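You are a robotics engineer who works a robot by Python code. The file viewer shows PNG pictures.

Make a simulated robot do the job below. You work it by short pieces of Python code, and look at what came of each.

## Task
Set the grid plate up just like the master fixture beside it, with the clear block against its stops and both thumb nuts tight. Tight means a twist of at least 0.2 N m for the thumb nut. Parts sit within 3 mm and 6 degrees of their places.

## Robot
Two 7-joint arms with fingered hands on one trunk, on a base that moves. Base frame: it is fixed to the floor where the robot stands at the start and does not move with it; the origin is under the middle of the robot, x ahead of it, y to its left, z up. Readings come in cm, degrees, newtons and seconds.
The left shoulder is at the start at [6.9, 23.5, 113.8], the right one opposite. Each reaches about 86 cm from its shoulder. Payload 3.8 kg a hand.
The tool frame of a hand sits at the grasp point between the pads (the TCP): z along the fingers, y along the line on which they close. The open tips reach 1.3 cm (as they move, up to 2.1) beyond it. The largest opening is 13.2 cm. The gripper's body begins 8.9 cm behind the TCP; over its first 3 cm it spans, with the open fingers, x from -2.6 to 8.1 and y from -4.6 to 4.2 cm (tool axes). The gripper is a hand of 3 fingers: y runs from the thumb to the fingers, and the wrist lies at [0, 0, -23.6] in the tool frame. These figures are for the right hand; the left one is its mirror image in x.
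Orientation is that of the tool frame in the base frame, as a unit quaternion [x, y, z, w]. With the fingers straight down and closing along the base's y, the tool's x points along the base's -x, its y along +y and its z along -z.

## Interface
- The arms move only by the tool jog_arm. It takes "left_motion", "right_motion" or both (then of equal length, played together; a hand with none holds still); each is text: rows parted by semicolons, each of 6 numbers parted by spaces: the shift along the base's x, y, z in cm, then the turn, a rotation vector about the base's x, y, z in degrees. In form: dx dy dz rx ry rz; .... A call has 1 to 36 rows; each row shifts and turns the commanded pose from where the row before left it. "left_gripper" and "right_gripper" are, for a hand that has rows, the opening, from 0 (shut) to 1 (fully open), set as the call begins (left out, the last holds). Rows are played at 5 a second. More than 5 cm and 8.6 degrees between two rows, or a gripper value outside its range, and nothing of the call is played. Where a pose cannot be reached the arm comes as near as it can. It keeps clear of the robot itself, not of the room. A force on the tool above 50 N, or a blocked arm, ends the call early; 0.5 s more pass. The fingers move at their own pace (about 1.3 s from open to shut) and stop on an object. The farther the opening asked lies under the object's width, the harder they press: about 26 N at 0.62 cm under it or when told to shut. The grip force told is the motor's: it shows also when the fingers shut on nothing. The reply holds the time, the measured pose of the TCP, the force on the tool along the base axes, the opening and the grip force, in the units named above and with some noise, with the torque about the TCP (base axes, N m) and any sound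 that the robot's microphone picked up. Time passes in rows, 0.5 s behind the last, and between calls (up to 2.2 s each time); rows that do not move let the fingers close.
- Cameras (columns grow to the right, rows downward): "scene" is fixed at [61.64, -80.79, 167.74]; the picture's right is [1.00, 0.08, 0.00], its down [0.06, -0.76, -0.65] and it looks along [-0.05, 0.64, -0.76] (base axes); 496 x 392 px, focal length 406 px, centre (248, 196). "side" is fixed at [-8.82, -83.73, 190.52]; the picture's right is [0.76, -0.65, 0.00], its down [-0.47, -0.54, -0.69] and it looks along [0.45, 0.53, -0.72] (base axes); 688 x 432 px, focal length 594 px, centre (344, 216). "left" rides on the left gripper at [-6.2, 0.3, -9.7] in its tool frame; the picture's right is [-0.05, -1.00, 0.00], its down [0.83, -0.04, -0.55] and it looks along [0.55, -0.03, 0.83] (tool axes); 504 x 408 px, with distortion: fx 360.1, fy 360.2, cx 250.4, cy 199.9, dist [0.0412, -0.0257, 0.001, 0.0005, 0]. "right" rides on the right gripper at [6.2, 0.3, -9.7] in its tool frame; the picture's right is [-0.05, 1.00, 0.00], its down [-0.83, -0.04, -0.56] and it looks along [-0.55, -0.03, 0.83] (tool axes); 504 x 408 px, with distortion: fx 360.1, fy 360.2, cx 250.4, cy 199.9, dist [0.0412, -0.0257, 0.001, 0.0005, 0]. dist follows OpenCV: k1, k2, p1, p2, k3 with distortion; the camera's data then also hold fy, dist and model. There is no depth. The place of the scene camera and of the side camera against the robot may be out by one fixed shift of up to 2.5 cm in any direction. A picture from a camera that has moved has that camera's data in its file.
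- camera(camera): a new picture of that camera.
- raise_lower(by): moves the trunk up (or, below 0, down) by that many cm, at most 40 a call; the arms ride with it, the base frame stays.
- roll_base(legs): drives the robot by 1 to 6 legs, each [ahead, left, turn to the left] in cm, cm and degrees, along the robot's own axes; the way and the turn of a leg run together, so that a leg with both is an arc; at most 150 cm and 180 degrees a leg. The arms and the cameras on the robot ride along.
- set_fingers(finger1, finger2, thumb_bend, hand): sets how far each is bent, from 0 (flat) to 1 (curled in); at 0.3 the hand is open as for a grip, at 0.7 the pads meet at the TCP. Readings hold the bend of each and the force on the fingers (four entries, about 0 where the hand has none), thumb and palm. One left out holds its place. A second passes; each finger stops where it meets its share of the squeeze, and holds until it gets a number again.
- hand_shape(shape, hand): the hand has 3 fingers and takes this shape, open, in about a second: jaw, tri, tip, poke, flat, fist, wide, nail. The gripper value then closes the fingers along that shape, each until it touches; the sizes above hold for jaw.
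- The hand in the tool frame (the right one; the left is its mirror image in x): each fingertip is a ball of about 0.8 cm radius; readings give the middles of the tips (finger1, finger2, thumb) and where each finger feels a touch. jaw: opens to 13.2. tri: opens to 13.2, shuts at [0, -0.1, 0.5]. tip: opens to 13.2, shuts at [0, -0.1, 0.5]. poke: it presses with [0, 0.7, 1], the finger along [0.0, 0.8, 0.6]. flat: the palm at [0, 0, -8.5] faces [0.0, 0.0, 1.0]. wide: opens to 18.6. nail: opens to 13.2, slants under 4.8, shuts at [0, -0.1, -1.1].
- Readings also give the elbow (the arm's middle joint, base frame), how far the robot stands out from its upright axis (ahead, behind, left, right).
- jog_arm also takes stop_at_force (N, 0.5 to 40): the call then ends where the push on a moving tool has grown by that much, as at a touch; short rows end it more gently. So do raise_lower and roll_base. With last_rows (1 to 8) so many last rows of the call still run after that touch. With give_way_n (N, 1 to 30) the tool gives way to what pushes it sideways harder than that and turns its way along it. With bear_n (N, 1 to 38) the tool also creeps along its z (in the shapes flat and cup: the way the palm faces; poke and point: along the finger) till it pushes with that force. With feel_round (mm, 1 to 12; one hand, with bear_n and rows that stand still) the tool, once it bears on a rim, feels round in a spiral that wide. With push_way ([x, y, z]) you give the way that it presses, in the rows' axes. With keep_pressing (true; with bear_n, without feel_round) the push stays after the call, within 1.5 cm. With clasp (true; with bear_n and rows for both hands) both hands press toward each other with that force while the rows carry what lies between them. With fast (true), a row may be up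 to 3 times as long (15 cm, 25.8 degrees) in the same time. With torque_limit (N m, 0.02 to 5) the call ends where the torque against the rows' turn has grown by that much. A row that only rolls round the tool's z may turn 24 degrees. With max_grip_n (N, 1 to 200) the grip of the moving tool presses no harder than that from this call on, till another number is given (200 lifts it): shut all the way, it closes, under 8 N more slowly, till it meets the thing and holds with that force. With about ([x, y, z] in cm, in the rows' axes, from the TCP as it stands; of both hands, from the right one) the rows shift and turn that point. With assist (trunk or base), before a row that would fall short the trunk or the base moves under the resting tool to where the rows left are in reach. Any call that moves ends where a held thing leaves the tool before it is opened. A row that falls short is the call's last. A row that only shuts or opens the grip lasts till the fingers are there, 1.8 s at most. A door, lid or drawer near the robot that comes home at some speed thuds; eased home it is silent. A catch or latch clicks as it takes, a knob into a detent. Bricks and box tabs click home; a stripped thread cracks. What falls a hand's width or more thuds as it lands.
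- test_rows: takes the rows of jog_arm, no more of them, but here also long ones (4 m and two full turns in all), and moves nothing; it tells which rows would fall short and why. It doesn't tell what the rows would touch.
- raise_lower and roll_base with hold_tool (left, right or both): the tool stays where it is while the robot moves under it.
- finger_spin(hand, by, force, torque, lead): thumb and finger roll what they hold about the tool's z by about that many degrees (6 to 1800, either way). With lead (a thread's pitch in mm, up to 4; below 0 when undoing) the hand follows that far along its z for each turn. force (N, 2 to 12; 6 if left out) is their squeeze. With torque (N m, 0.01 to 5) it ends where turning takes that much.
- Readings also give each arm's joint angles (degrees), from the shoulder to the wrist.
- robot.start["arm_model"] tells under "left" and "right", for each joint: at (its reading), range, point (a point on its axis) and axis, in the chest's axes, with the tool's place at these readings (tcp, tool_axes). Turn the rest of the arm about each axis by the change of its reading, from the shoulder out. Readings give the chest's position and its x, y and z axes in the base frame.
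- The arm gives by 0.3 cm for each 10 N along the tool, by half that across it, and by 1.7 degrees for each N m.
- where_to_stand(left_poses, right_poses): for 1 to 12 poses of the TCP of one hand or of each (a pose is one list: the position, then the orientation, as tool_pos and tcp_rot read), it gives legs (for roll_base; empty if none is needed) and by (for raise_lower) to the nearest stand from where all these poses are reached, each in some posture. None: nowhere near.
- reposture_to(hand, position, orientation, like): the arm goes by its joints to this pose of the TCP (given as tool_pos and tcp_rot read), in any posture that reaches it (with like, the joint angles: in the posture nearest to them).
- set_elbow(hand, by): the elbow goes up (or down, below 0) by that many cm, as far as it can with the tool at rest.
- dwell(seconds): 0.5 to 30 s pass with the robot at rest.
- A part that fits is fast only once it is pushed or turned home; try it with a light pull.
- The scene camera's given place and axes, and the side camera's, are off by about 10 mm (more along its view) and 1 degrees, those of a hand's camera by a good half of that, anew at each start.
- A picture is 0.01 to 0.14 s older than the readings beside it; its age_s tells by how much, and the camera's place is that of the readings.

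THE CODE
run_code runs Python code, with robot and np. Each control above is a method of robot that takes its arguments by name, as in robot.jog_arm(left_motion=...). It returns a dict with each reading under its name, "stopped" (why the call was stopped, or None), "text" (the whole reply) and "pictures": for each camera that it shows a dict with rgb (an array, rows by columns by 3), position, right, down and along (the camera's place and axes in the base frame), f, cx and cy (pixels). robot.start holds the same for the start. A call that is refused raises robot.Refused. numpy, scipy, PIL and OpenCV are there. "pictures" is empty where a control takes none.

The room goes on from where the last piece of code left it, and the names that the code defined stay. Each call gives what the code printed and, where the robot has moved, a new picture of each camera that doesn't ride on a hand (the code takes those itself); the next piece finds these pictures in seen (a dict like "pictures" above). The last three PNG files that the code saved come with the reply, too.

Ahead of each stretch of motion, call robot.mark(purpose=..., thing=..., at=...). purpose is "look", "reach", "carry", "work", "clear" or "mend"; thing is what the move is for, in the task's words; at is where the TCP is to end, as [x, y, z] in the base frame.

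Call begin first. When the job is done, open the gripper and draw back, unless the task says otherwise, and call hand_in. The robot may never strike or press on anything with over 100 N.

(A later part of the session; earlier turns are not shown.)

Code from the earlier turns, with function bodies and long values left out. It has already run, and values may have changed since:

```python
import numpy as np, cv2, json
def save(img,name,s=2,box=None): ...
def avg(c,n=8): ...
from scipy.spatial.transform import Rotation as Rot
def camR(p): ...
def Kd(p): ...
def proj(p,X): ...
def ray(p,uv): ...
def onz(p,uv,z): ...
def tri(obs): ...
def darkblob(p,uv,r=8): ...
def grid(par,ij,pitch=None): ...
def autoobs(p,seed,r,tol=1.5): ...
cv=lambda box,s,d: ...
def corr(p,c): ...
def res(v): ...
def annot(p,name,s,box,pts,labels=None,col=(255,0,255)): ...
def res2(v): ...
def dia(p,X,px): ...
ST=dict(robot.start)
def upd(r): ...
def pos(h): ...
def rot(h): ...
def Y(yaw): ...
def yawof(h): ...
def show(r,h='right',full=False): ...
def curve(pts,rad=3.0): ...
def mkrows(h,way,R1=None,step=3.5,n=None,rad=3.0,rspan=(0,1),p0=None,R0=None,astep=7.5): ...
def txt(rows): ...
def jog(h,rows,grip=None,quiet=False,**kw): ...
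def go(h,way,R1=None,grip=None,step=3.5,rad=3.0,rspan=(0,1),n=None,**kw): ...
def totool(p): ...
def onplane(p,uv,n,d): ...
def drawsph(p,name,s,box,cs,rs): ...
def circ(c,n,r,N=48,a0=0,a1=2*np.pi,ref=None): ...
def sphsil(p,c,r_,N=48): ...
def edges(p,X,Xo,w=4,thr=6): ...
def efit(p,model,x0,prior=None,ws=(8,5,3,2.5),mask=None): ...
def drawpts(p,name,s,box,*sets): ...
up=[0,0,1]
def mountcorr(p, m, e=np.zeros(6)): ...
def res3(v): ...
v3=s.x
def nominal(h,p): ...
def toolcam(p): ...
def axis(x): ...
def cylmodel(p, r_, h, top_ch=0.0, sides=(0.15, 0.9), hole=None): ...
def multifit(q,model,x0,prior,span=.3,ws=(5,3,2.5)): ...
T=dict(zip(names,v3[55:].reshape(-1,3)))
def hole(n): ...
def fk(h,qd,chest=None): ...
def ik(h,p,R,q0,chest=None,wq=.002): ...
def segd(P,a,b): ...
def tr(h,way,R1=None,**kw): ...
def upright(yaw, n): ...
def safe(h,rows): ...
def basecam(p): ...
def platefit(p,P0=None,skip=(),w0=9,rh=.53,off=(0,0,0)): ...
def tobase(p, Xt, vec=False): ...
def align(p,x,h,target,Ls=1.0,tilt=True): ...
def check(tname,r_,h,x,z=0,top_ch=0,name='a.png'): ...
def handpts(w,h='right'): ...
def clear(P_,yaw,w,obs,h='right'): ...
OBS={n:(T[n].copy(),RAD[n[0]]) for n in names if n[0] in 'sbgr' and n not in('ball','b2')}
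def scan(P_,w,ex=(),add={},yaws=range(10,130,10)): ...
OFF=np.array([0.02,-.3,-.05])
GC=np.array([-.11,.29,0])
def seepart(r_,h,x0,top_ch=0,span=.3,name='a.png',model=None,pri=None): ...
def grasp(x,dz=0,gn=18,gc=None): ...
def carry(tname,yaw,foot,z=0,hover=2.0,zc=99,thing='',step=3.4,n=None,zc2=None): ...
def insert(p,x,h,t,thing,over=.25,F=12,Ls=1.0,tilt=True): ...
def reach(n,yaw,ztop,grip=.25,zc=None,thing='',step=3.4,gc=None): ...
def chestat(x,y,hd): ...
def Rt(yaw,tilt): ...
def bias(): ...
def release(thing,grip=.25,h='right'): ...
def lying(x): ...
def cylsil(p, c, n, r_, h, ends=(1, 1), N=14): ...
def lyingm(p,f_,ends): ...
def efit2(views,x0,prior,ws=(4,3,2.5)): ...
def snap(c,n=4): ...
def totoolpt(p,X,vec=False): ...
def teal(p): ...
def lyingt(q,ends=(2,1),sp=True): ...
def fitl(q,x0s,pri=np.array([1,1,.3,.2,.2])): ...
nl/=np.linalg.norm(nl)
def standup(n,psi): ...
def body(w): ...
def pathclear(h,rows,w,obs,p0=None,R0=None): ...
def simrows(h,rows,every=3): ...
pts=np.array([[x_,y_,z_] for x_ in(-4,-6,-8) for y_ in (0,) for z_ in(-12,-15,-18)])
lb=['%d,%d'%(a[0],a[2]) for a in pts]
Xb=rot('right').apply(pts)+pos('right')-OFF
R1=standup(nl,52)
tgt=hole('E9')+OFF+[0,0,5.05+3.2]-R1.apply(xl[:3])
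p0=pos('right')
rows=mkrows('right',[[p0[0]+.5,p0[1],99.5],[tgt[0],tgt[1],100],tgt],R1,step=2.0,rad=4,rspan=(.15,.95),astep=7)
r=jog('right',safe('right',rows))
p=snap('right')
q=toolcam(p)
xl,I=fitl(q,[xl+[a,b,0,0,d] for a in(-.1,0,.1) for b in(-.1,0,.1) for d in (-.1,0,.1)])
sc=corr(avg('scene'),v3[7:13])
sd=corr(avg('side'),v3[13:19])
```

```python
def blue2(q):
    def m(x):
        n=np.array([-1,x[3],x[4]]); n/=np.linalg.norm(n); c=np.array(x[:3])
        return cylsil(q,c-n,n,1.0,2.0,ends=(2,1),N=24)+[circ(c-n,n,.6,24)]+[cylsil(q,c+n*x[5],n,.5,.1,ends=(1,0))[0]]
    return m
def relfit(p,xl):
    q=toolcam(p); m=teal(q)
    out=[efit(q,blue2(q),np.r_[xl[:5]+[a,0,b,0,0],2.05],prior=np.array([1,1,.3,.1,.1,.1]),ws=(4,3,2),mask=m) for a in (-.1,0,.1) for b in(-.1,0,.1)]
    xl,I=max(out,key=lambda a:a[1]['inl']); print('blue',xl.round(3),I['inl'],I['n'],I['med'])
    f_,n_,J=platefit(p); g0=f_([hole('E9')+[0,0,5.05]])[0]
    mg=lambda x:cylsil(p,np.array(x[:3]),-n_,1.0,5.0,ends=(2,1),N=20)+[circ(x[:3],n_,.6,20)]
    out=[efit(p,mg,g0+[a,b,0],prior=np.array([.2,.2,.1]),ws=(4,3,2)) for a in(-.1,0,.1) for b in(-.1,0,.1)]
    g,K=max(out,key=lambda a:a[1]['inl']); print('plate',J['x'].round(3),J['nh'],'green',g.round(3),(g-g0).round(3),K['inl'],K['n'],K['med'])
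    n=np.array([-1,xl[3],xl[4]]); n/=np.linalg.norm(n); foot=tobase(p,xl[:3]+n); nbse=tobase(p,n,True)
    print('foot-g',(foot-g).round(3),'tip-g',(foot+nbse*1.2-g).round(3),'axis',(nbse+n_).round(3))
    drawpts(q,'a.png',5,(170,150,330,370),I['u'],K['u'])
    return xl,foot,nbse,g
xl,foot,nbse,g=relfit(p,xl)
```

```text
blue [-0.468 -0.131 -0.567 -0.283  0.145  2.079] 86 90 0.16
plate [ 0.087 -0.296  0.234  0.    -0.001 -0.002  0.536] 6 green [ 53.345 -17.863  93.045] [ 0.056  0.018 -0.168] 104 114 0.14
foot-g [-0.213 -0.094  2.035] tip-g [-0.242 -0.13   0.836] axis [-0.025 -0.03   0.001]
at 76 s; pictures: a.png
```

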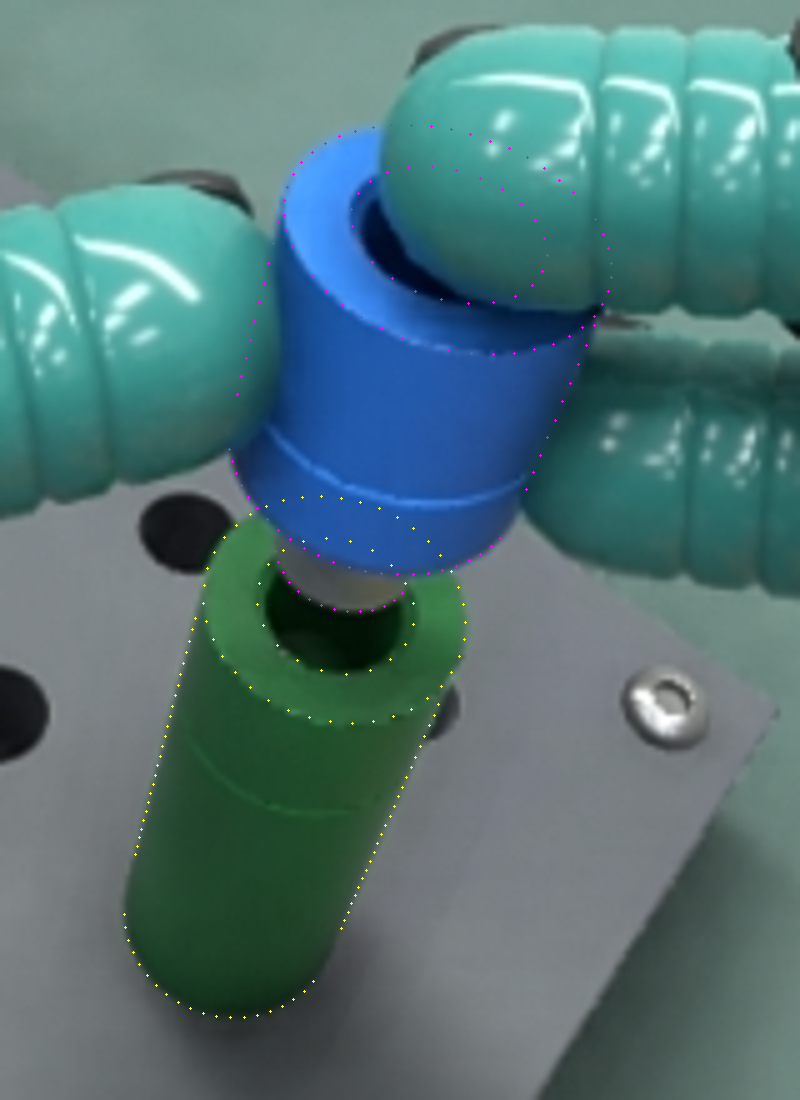

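```python
def corr_to(p,foot,nb_,g,Ls,above):
    a=np.cross(nb_,[0,0,-1.]); dR=Rot.from_rotvec(a); tcp=tobase(p,[0,0,0]); tip2=tcp+dR.apply(foot+nb_*Ls-tcp)
    return g+[0,0,above]-tip2,np.degrees(a)
d,a=corr_to(p,foot,nbse,g,1.2,.25); print(d,a)
r=jog('right',[[*(d*.5),*(a*.5)],[*(d*.5),*(a*.5)]],stop_at_force=3)
p=snap('right'); xl,foot,nbse,g=relfit(p,xl)
```

```text
[ 0.18005223  0.05165651 -0.55959096] [ 1.73038721 -1.35980425  0.        ]
t 76.8 stop None | right pos [53.74, -17.13, 95.9] yaw -126.0 z [ 0.612  0.78  -0.131] F [-0.6, -0.1, -0.4] T [0.0, -0.04, 0.01] w 0.73 g 10.2
   tips [[1.21, 0.61, -1.28], [-1.16, 1.3, -0.99], [0.01, -1.52, -1.02]] ff [0.1, 8.4, 0.0, 0.0, 8.6, 0.1]
    ['right_touch: [-, [-1.01, 0.82, -1.04], [-0.27, -1.12, -1.05]]', "right joints allow a turn about the tool's z of: [290.0, -120.0]"]
blue [-0.461 -0.125 -0.576 -0.281  0.148  2.078] 75 81 0.18
plate [ 0.181 -0.38   0.244 -0.    -0.001 -0.002  0.536] 7 green [ 53.437 -17.941  93.065] [ 0.057  0.022 -0.163] 107 112 0.14
foot-g [-0.058 -0.037  1.486] tip-g [-0.049 -0.032  0.286] axis [0.006 0.005 0.   ]
at 77 s; pictures: scene, side, a.png
```

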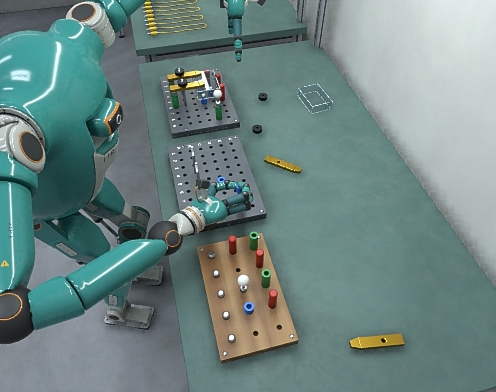

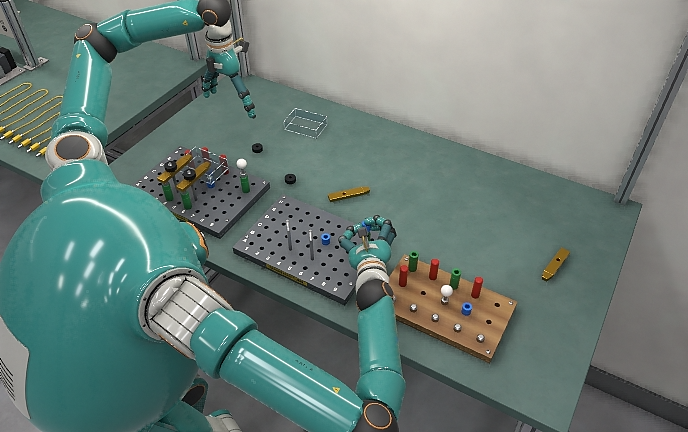

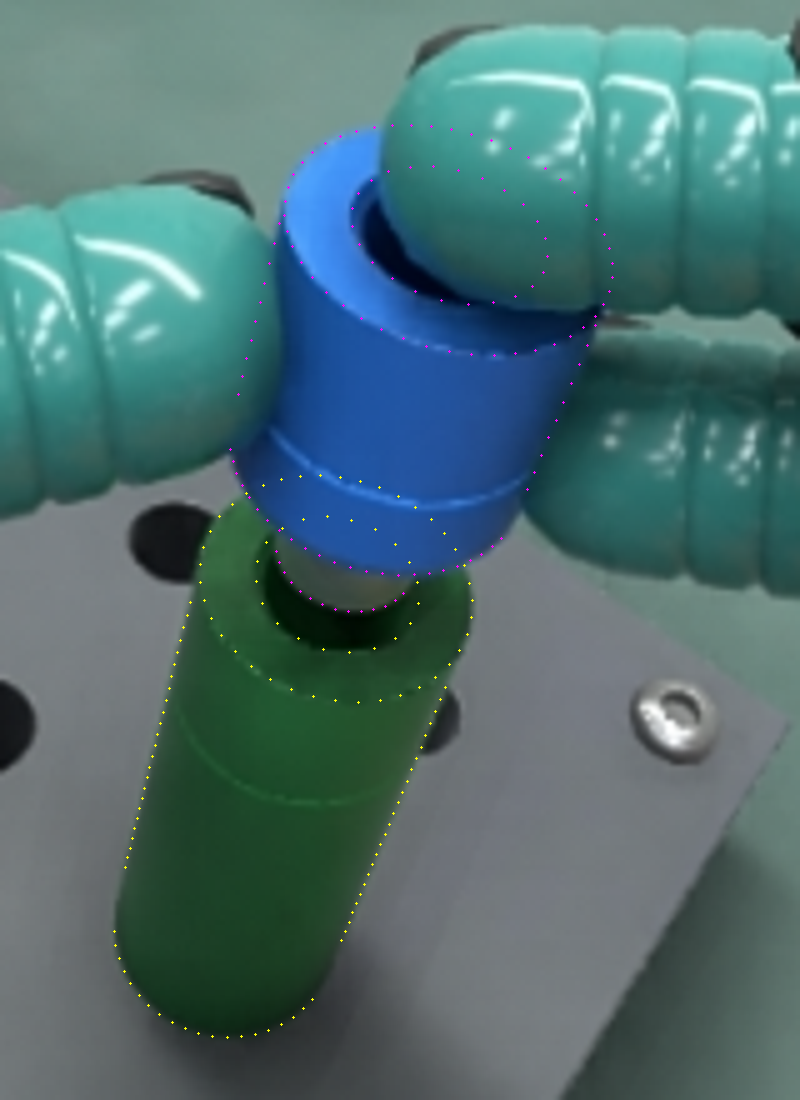

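```python
r=jog('right',[[.05,.035,-.15,0,0,0]]+[[0,0,-.22,0,0,0]]*6,stop_at_force=4)
p=snap('right'); xl,foot,nbse,g=relfit(p,xl)
```

```text
t 78.6 stop None | right pos [53.85, -17.11, 94.5] yaw -126.2 z [ 0.614  0.778 -0.13 ] F [-0.6, 0.0, -0.5] T [-0.07, 0.0, 0.0] w 0.73 g 10.0
   tips [[1.21, 0.61, -1.28], [-1.16, 1.3, -0.99], [0.01, -1.52, -1.02]] ff [0.0, 8.4, 0.0, 0.0, 8.7, 0.0]
    ['right_touch: [-, [-0.97, 0.84, -1.02], [-0.27, -1.01, -1.14]]', "right joints allow a turn about the tool's z of: [290.0, -110.0]"]
blue [-0.465 -0.128 -0.571 -0.286  0.15   1.746] 69 80 0.2
plate [ 0.14  -0.268  0.226  0.002 -0.002 -0.003  0.535] 6 green [ 53.324 -17.905  93.252] [-0.005 -0.04   0.063] 89 99 0.37
foot-g [ 0.124  0.099 -0.166] tip-g [ 0.13   0.113 -1.366] axis [0.003 0.009 0.   ]
at 79 s; pictures: scene, side, a.png
```

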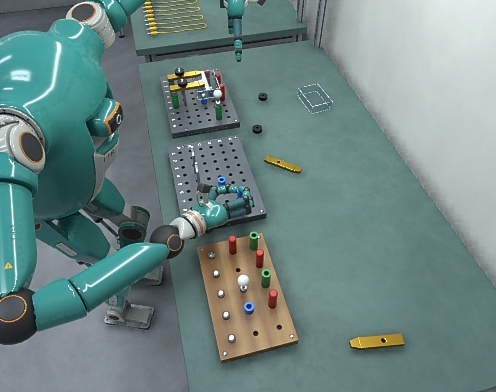

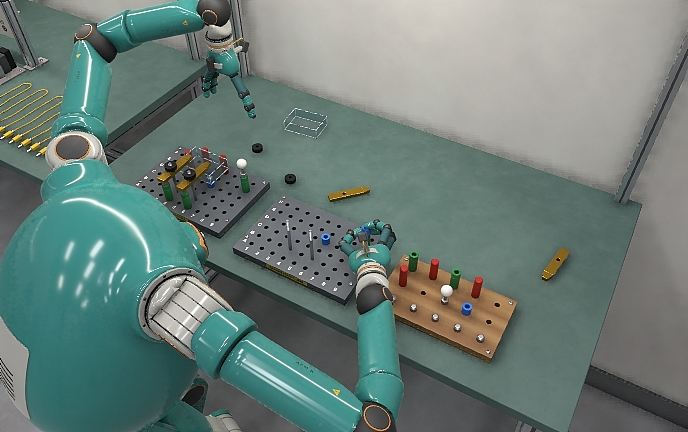

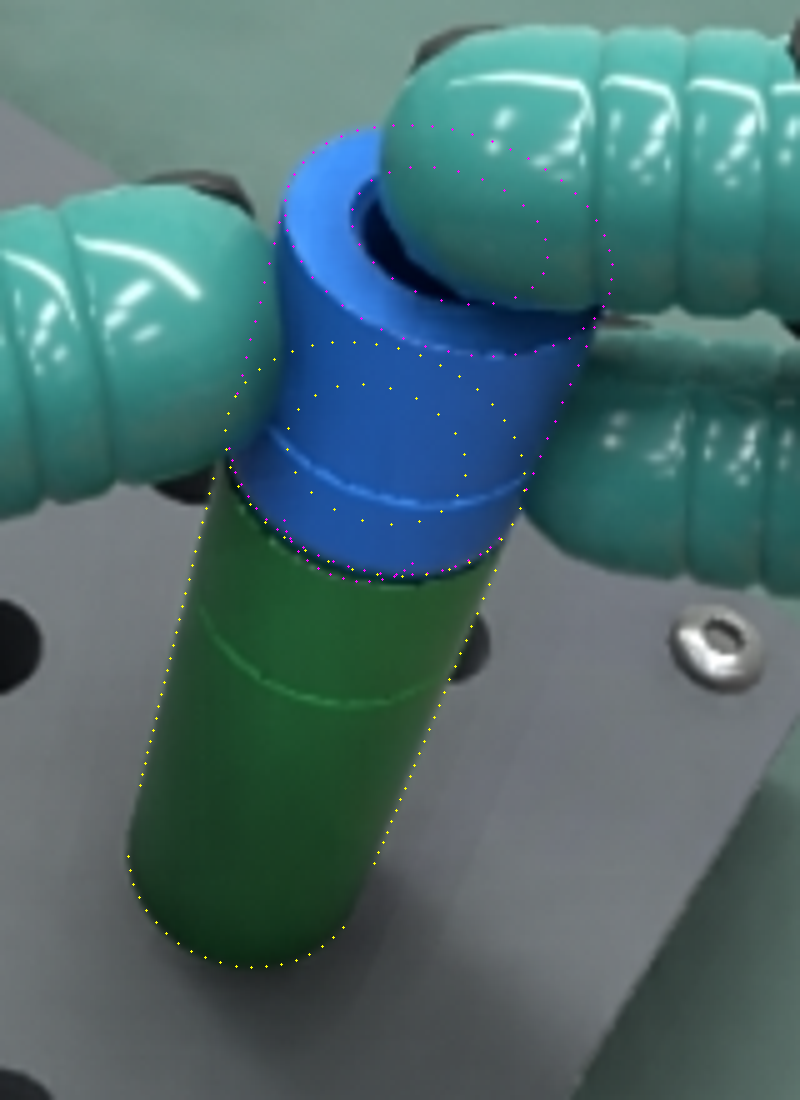

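```python
robot.mark(purpose='mend',thing='blue post',at=pos('right').round(2).tolist())
r=jog('right',np.zeros((1,6)),grip=.33)
assert r['right_gripper_width']>3.5
p=snap('right'); save(p,'a.png',2)
p0=pos('right'); zt=rot('right').apply([0,0,1]); R1=Y(170); tgt=hole('E9')+OFF+[0,0,11.5]-R1.apply(GC)
rows=mkrows('right',[p0-zt*2.0+[0,0,1.0],p0-zt*2.0+[0,0,5.5],tgt+[0,0,.5],tgt],R1,step=2.0,rad=2,rspan=(.2,1),astep=8)
print(len(rows),pathclear('right',rows,5.5,{**OBS,'st':(hole('E9')+[0,0,7.05],1)})); simrows('right',rows); print(robot.test_rows(right_motion=txt(rows))['text'])
```

```text
t 80.1 stop None | right pos [53.84, -17.11, 94.51] yaw -126.1 z [ 0.614  0.778 -0.131] F [-0.2, 0.4, 0.6] T [-0.02, 0.0, -0.02] w 4.2 g 0.1
   tips [[1.21, 2.89, -1.09], [-1.24, 3.04, -1.07], [0.03, -3.07, -1.09]] ff [0.0, 0.1, 0.0, 0.0, 0.0, 0.0]
    ['left_mean force: [0.01, 0.06, 0.07]', 'right_mean force: [-0.04, 0.1, -0.04]', "right joints allow a turn about the tool's z of: [290.0, -110.0]"]
19 1.5st 1.4st 1.4st 1.3st 1.4st 1.4st 1.6st 1.8st 2.2st 2.5st 2.9st 3.3st 3.7st 4.1st 4.4st 4.3st 4.1st 4.0st 3.9st
   [  38.   77.  -37.  121. -150.   -3.  -67.] [[18.0, -56.0, 104.0], [39.0, -36.0, 98.0]] 0.0
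   [  36.   79.  -35.  122. -150.   -4.  -67.] [[18.0, -57.0, 105.0], [39.0, -36.0, 98.0]] 0.0
   [  39.   82.  -29.  133. -141.   24.  -55.] [[18.0, -57.0, 107.0], [36.0, -33.0, 105.0]] 0.01
   [  59.   79.  -32.  136. -124.   57.  -44.] [[23.0, -55.0, 109.0], [37.0, -29.0, 113.0]] 0.01
   [  78.   70.  -38.  127. -108.   84.  -33.] [[30.0, -50.0, 110.0], [41.0, -24.0, 119.0]] 0.01
   [ 91.  59. -44. 109. -97. 103. -23.] [[36.0, -45.0, 112.0], [48.0, -20.0, 123.0]] 0.0
   [ 95.  54. -47.  98. -92. 109. -18.] [[38.0, -41.0, 113.0], [53.0, -18.0, 123.0]] 0.0
   [ 95.  53. -47.  95. -91. 111. -18.] [[38.0, -41.0, 113.0], [53.0, -18.0, 123.0]] 0.0
every row is in reach
right fingertips at the last pose, as now bent (base frame): [[54.2, -20.7, 100.5], [51.8, -20.4, 100.4], [54.0, -14.6, 100.5]]
at 80 s; pictures: scene, side, a.png
```

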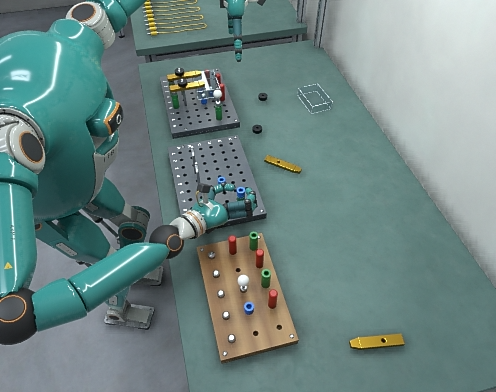

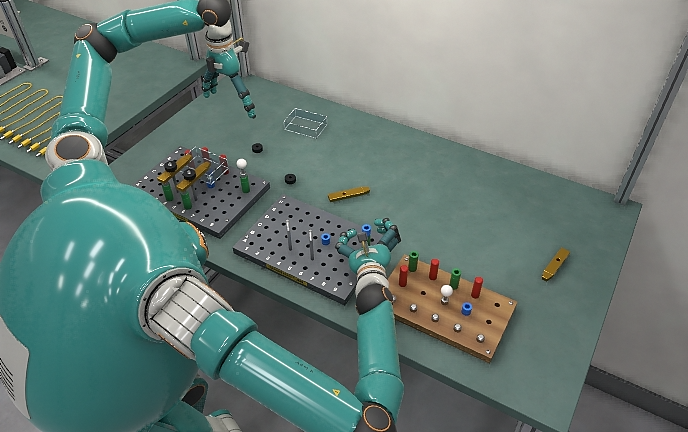

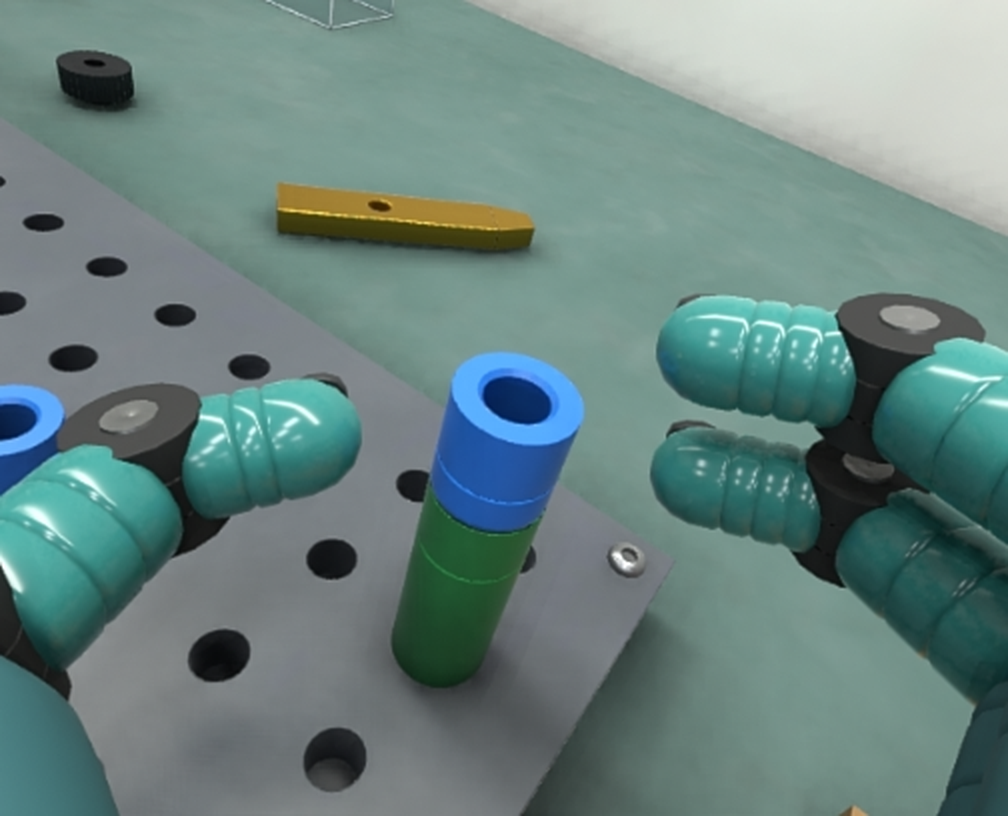

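```python
gt=hole('E9')+OFF+[0,0,7.1]-R1.apply(GC+[0,0,-.15])
robot.mark(purpose='mend',thing='blue post',at=gt.round(2).tolist())
r=jog('right',rows); print(r['right_joint angles'],r['right_elbow'])
assert np.linalg.norm(pos('right')-tgt)<.5
r=upd(robot.hand_shape(shape='jaw',hand='right'))
rows=safe('right',mkrows('right',[gt],R1,n=8))
r=jog('right',rows,grip=.28); print(r['right_joint angles'])
p,x=seepart(1,2,[-.11,.29,-.15,0,0])
```

```text
t 84.4 stop None | right pos [53.46, -17.61, 99.45] yaw 169.8 z [ 0.004 -0.002 -1.   ] F [1.1, -0.9, -0.1] T [0.0, 0.0, -0.02] w 4.25 g 0.1
   tips [[1.21, 2.89, -1.09], [-1.24, 3.04, -1.07], [0.0, -3.16, -1.22]] ff [0.1, 0.1, 0.0, 0.1, 0.1, 0.0]
    ["right joints allow a turn about the tool's z of: [190.0, -150.0]"]
[101.3, 56.5, -57.4, 95.5, -86.0, 103.7, -17.8] [37.4, -41.83, 115.99]
t 87.4 stop None | right pos [53.44, -17.49, 94.91] yaw 170.0 z [-0.006 -0.003 -1.   ] F [-0.4, 0.2, 0.4] T [-0.03, -0.01, -0.02] w 3.92 g 0.8
   tips [[1.14, 2.5, 0.5], [-1.14, 2.33, 0.5], [0.05, -2.98, 0.38]] ff [0.1, 0.0, 0.0, 0.0, 0.1, 0.0]
    ["right joints allow a turn about the tool's z of: [190.0, -150.0]"]
[98.8, 56.8, -62.9, 96.9, -87.6, 97.2, -17.9]
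part [-0.056  0.326 -0.145  0.004 -0.002] 73 / 75 0.12
at 87 s; pictures: scene, side, a.png
```

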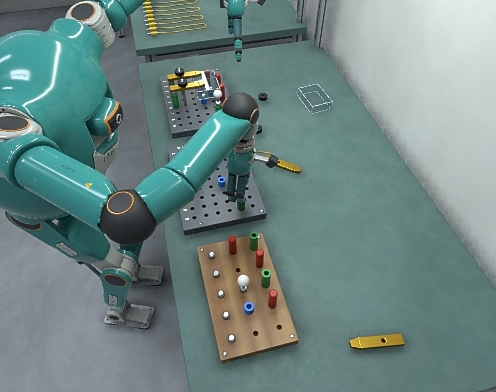

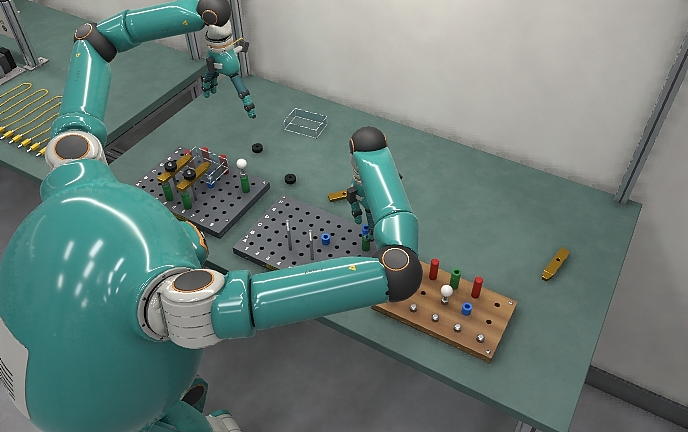

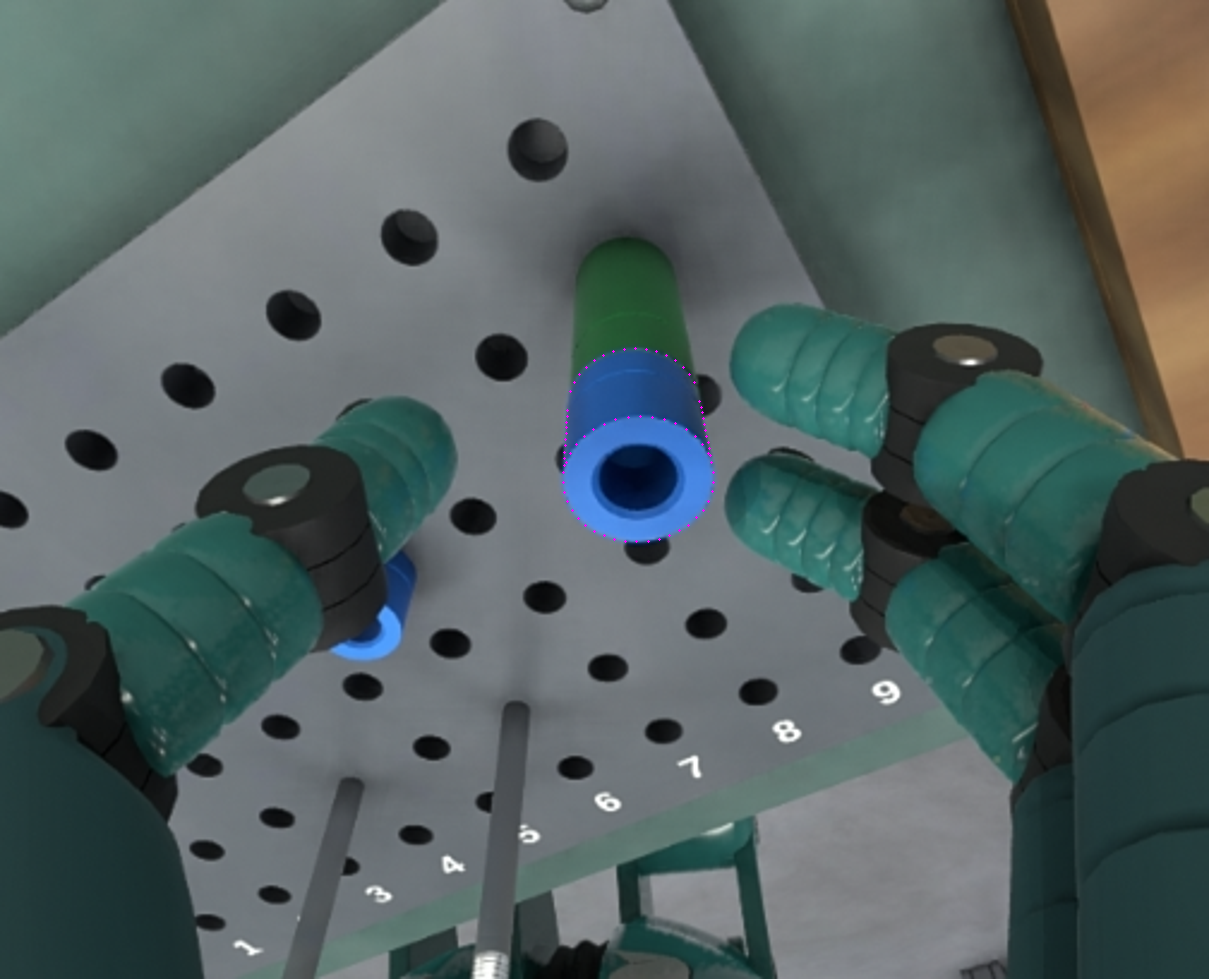

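```python
GC=np.array([-.09,.24,0])
def grasp(x,dz=0,gn=18,gc=None,n=6):
    gc=GC if gc is None else gc
    d=rot('right').apply([x[0]-gc[0],x[1]-gc[1],0]); d[2]=dz
    return jog('right',[[*d,0,0,0]]+[[0]*6]*(n-1),grip=0,max_grip_n=gn)
r=grasp(x)
assert r['right_grip_force']>5 and r['right_gripper_width']>.7
robot.mark(purpose='mend',thing='blue post',at=(hole('E5')+[0,0,1.8]).round(2).tolist())
r=jog('right',[[0,0,.4,0,0,0],[0,0,.7,0,0,0],[0,0,1.0,0,0,0]])
p,x=seepart(1,2,[-.1,.25,-.15,0,0])
```

```text
t 90.1 stop None | right pos [53.42, -17.6, 94.8] yaw 170.0 z [-0.006 -0.003 -1.   ] F [-0.7, 0.3, -1.3] T [-0.01, 0.02, -0.01] w 0.99 g 12.3
   tips [[1.19, 1.07, 0.51], [-1.21, 1.26, 0.49], [0.04, -1.27, 0.48]] ff [6.1, 7.0, 0.1, 0.1, 11.4, 0.0]
    ['left_mean force: [-0.1, -0.16, 0.22]', 'right_mean force: [0.02, -0.36, 0.3]', 'right_touch: [[0.69, 0.68, 0.52], [-0.86, 0.81, 0.52], [0.16, -0.82, 0.38]]', "right joints allow a turn about the tool's z of: [190.0, -150.0]"]
t 91.2 stop None | right pos [53.38, -17.63, 96.99] yaw 170.0 z [-0.006 -0.003 -1.   ] F [-0.3, -0.1, 0.1] T [-0.01, -0.04, 0.0] w 0.98 g 12.9
   tips [[1.19, 1.07, 0.51], [-1.21, 1.26, 0.49], [0.04, -1.27, 0.48]] ff [5.9, 7.0, 0.0, 0.0, 11.4, 0.0]
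    ['right_touch: [[0.73, 0.72, 0.54], [-0.8, 0.78, 0.48], [0.16, -0.84, 0.4]]', "right joints allow a turn about the tool's z of: [190.0, -150.0]"]
part [-0.085  0.16  -0.17   0.001 -0.044] 56 / 64 0.14
at 91 s; pictures: scene, side, a.png
```

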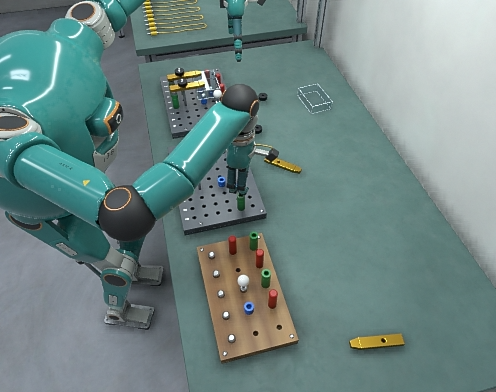

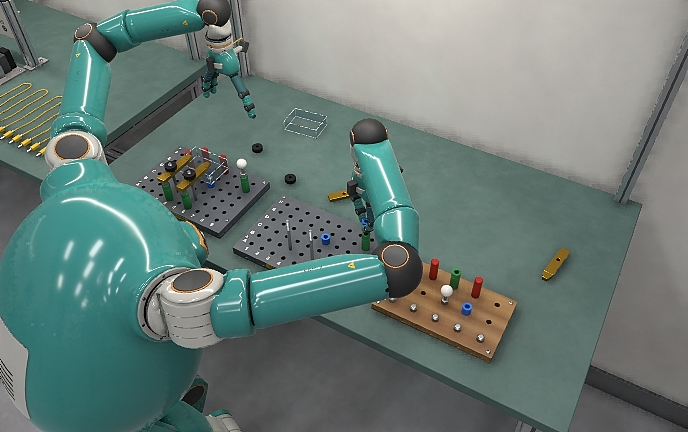

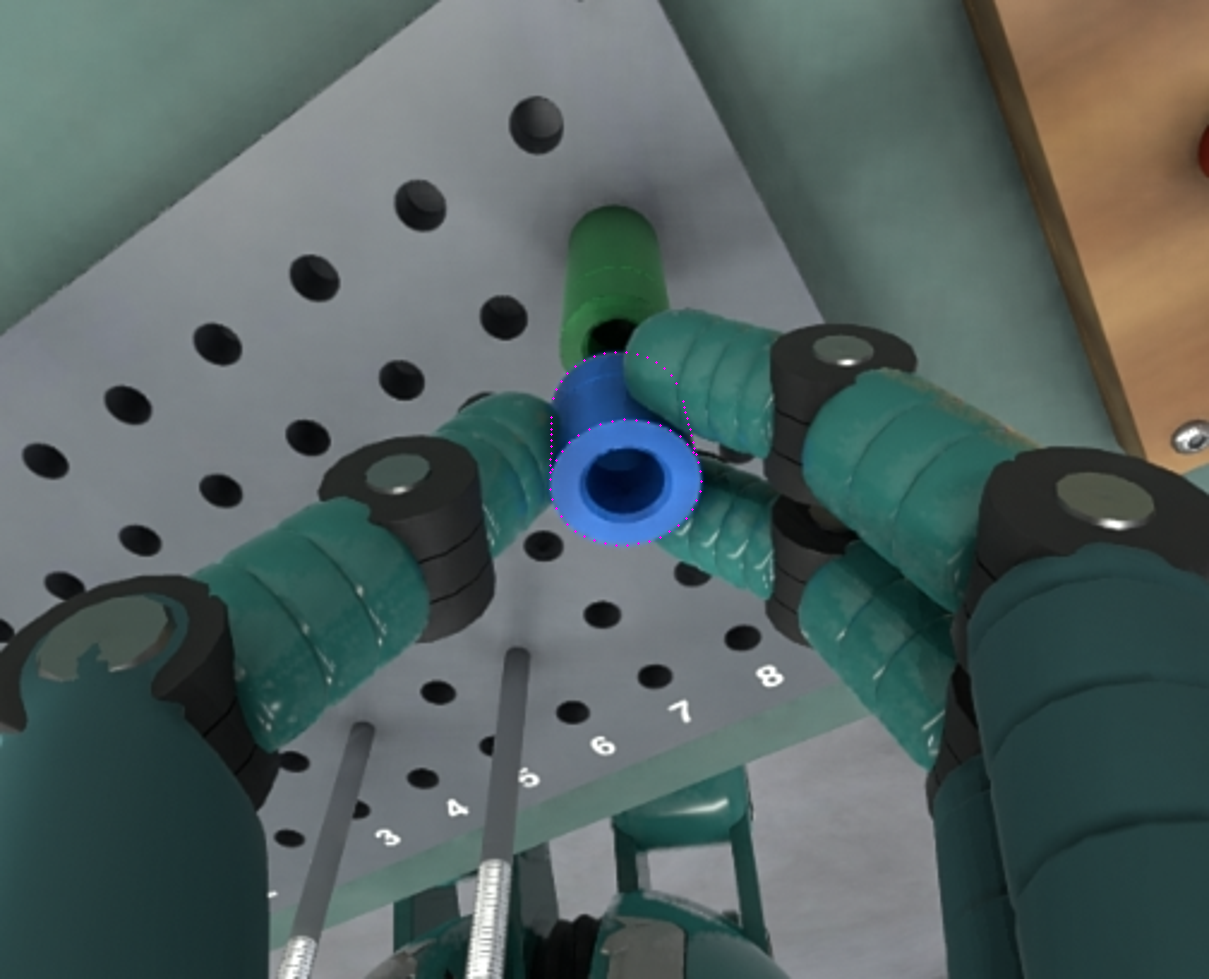

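```python
R1=upright(60,axis(x)); tgt=hole('E5')+OFF+[0,0,2.1]-R1.apply(x[:3]+axis(x)*2); p0=pos('right')
rows=mkrows('right',[[p0[0]-.5,p0[1]+1.5,97.7],[tgt[0],tgt[1],96.5],tgt],R1,step=2.5,rad=3,rspan=(0,.9),astep=8.4)
print(pathclear('right',rows,1.2,OBS))
r=jog('right',safe('right',rows))
p,x,t,n_=check('E5',1,2,x)
assert np.linalg.norm((tobase(p,x[:3]+axis(x)*2)-t)[:2])<.5
r=insert(p,x,2,t+bias(),'blue post',Ls=1.2)
p,x,t,n_=check('E5',1,2,x,name='b.png')
```

```text
3.0E9 3.1E9 3.2E9 3.2E9 3.4E9 3.8E9 4.5E9 4.5B6 4.5B6 4.2B6 4.1B6 4.4B6 3.9D6 3.2D6 2.4D6 1.9D6 1.7D6
t 95.0 stop None | right pos [49.36, -6.8, 91.66] yaw 60.2 z [-0.033  0.025 -0.999] F [0.1, -0.5, 0.5] T [-0.02, -0.01, 0.01] w 0.98 g 12.5
   tips [[1.19, 1.07, 0.51], [-1.21, 1.26, 0.49], [0.04, -1.27, 0.48]] ff [6.0, 7.3, 0.0, 0.2, 11.5, 0.1]
    ['right_touch: [[0.75, 0.65, 0.47], [-0.84, 0.87, 0.53], [0.11, -0.83, 0.39]]', "right joints allow a turn about the tool's z of: [60.0, -270.0]"]
part [-0.084  0.159 -0.171  0.001 -0.041] 56 / 63 0.12 | plate [-0.069 -0.21   0.027 -0.007  0.002 -0.002  0.543] 7 0.11
foot-target [-0.074  0.049  1.886] axis [ 0.003  0.011 -0.   ]
corr [ 0.101  0.001 -1.885] [-0.23  0.04  0.  ]
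t 97.4 stop None | right pos [49.41, -6.62, 89.72] yaw 60.2 z [-0.032  0.016 -0.999] F [-0.4, 2.5, 3.3] T [0.05, 0.02, -0.02] w 0.98 g 18.6
   tips [[1.19, 1.07, 0.51], [-1.21, 1.26, 0.49], [-0.05, -1.28, 0.26]] ff [8.5, 12.2, 0.1, 0.1, 16.2, 0.0]
    ['right_touch: [[0.66, 0.71, 0.41], [-0.85, 0.73, 0.51], [0.05, -0.85, 0.4]]', "right joints allow a turn about the tool's z of: [60.0, -270.0]"]
part [-0.09   0.184 -0.193 -0.012 -0.04 ] 56 / 64 0.11 | plate [-0.06  -0.225  0.084 -0.003 -0.001 -0.001  0.542] 7 0.11
foot-target [ 0.069  0.049 -0.078] axis [0.009 0.014 0.   ]
at 97 s; pictures: scene, side, a.png, b.png
```

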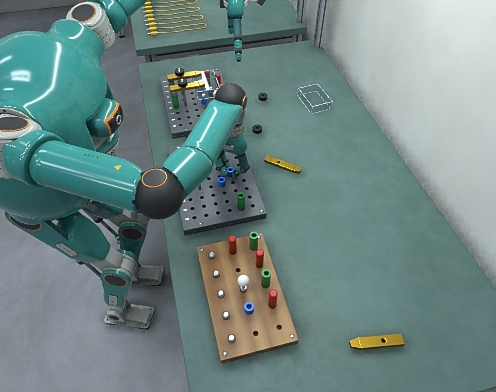

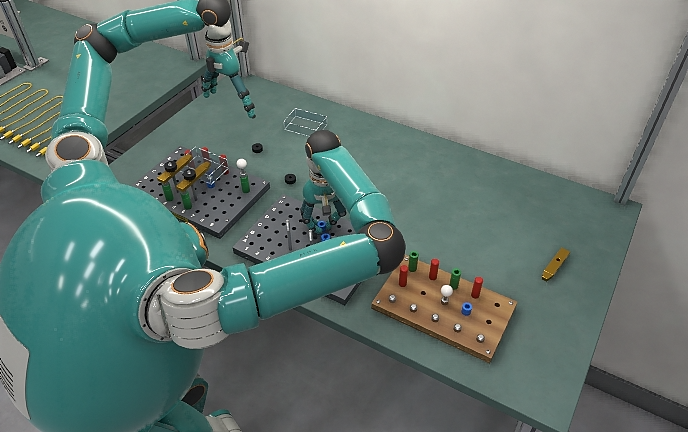

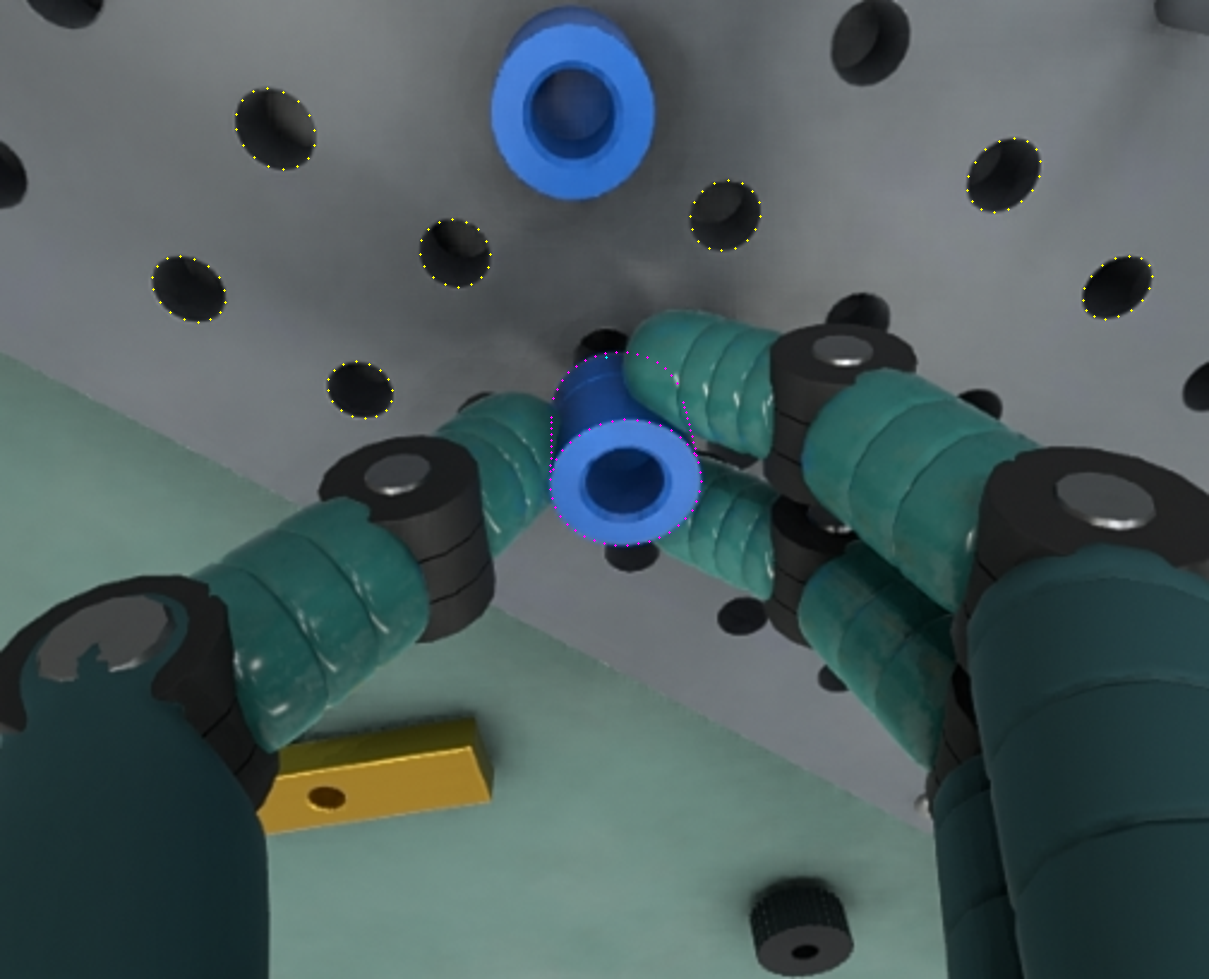

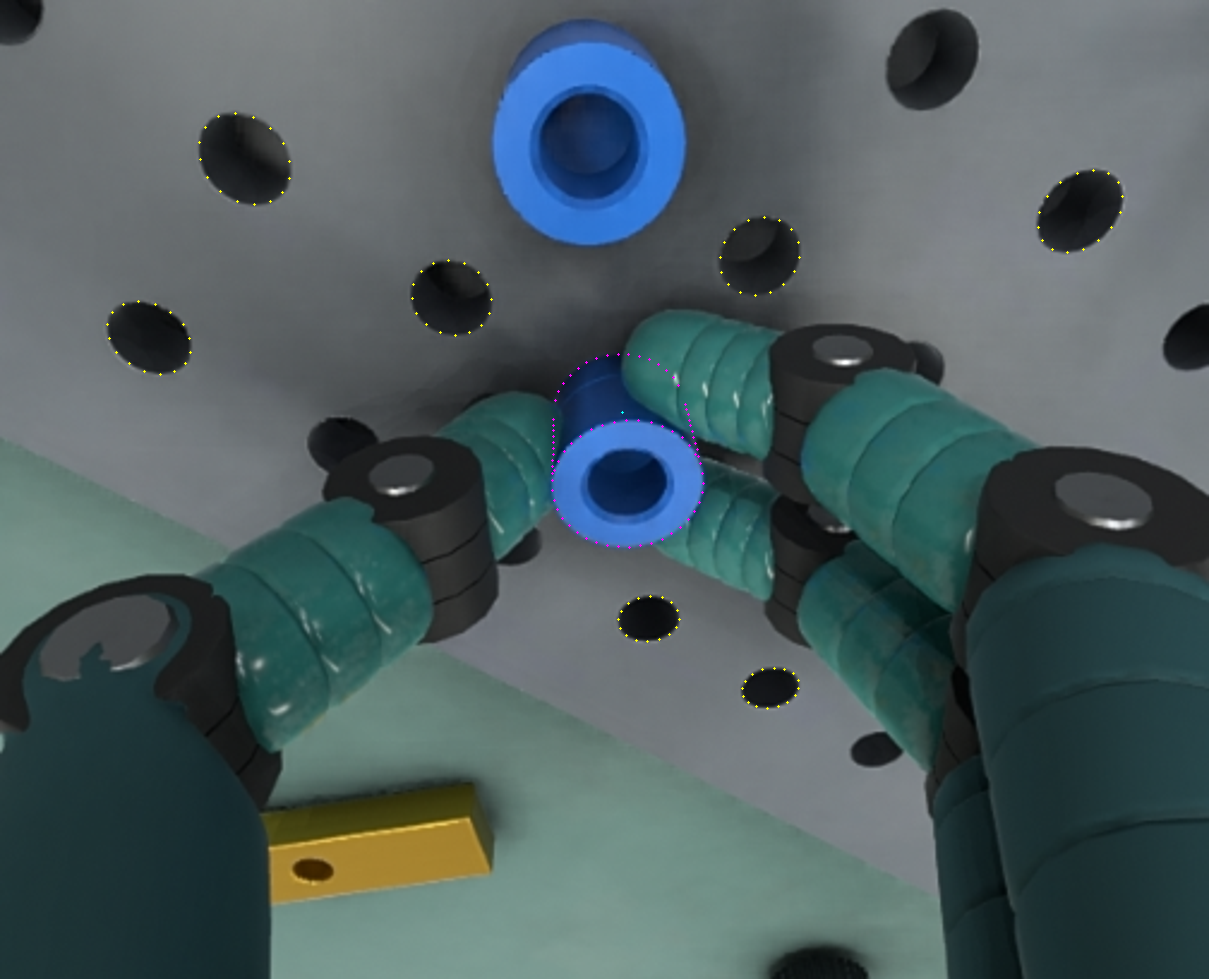

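```python
def letgo(thing,grip=.25):
    r=release(thing,grip)
    assert r['right_gripper_width']>13.2*grip-.5 and max(r['right_finger forces'])<1.0, 'not free'
letgo('blue post',.26)
OBS['E5']=(hole('E5')+[0,0,2],1.); del OBS['b4']
scan(T['b4']-[0,0,.15],3.3,yaws=range(62,88,3))
r=reach('b4',74,-.15,thing='blue post',zc=98.5)
p,x=seepart(1,2,[-.1,.25,-.15,0,0])
```

```text
t 99.7 stop None | right pos [49.41, -6.63, 89.73] yaw 60.2 z [-0.034  0.015 -0.999] F [-0.2, 0.9, 0.6] T [-0.01, -0.01, -0.04] w 3.73 g 0.0
   tips [[1.16, 2.55, 0.51], [-1.22, 2.66, 0.49], [0.03, -2.83, 0.42]] ff [0.1, 0.1, 0.0, 0.1, 0.3, 0.1]
    ['left_mean force: [-0.14, 0.05, 0.05]', 'right_mean force: [-0.1, 0.31, 1.09]', 'right_touch: [-, -, [-0.4, -3.05, 1.33]]', "right joints allow a turn about the tool's z of: [60.0, -270.0]"]
   62:-0.0ball 65:0.2ball 68:0.4ball 71:0.6ball 74:0.7s4 77:0.7r4 80:0.4r4 83:0.2r4 86:-0.0r4
t 103.8 stop None | right pos [57.59, -45.26, 89.48] yaw 73.6 z [ 0.003 -0.    -1.   ] F [-1.0, -0.3, 4.7] T [-0.02, 0.06, 0.0] w 3.31 g 0.0
   tips [[1.14, 2.42, 0.54], [-1.19, 2.36, 0.47], [0.06, -2.64, 0.36]] ff [2.2, 1.5, 0.1, 0.1, 0.8, 0.1]
    ['right_touch: [[1.15, 2.29, 1.37], [-1.16, 2.25, 1.42], [-0.15, -2.82, 1.38]]', "right joints allow a turn about the tool's z of: [130.0, -200.0]"]
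part [-0.229  0.277 -0.303 -0.008  0.003] 73 / 75 0.12
at 104 s; pictures: scene, side, a.png
```

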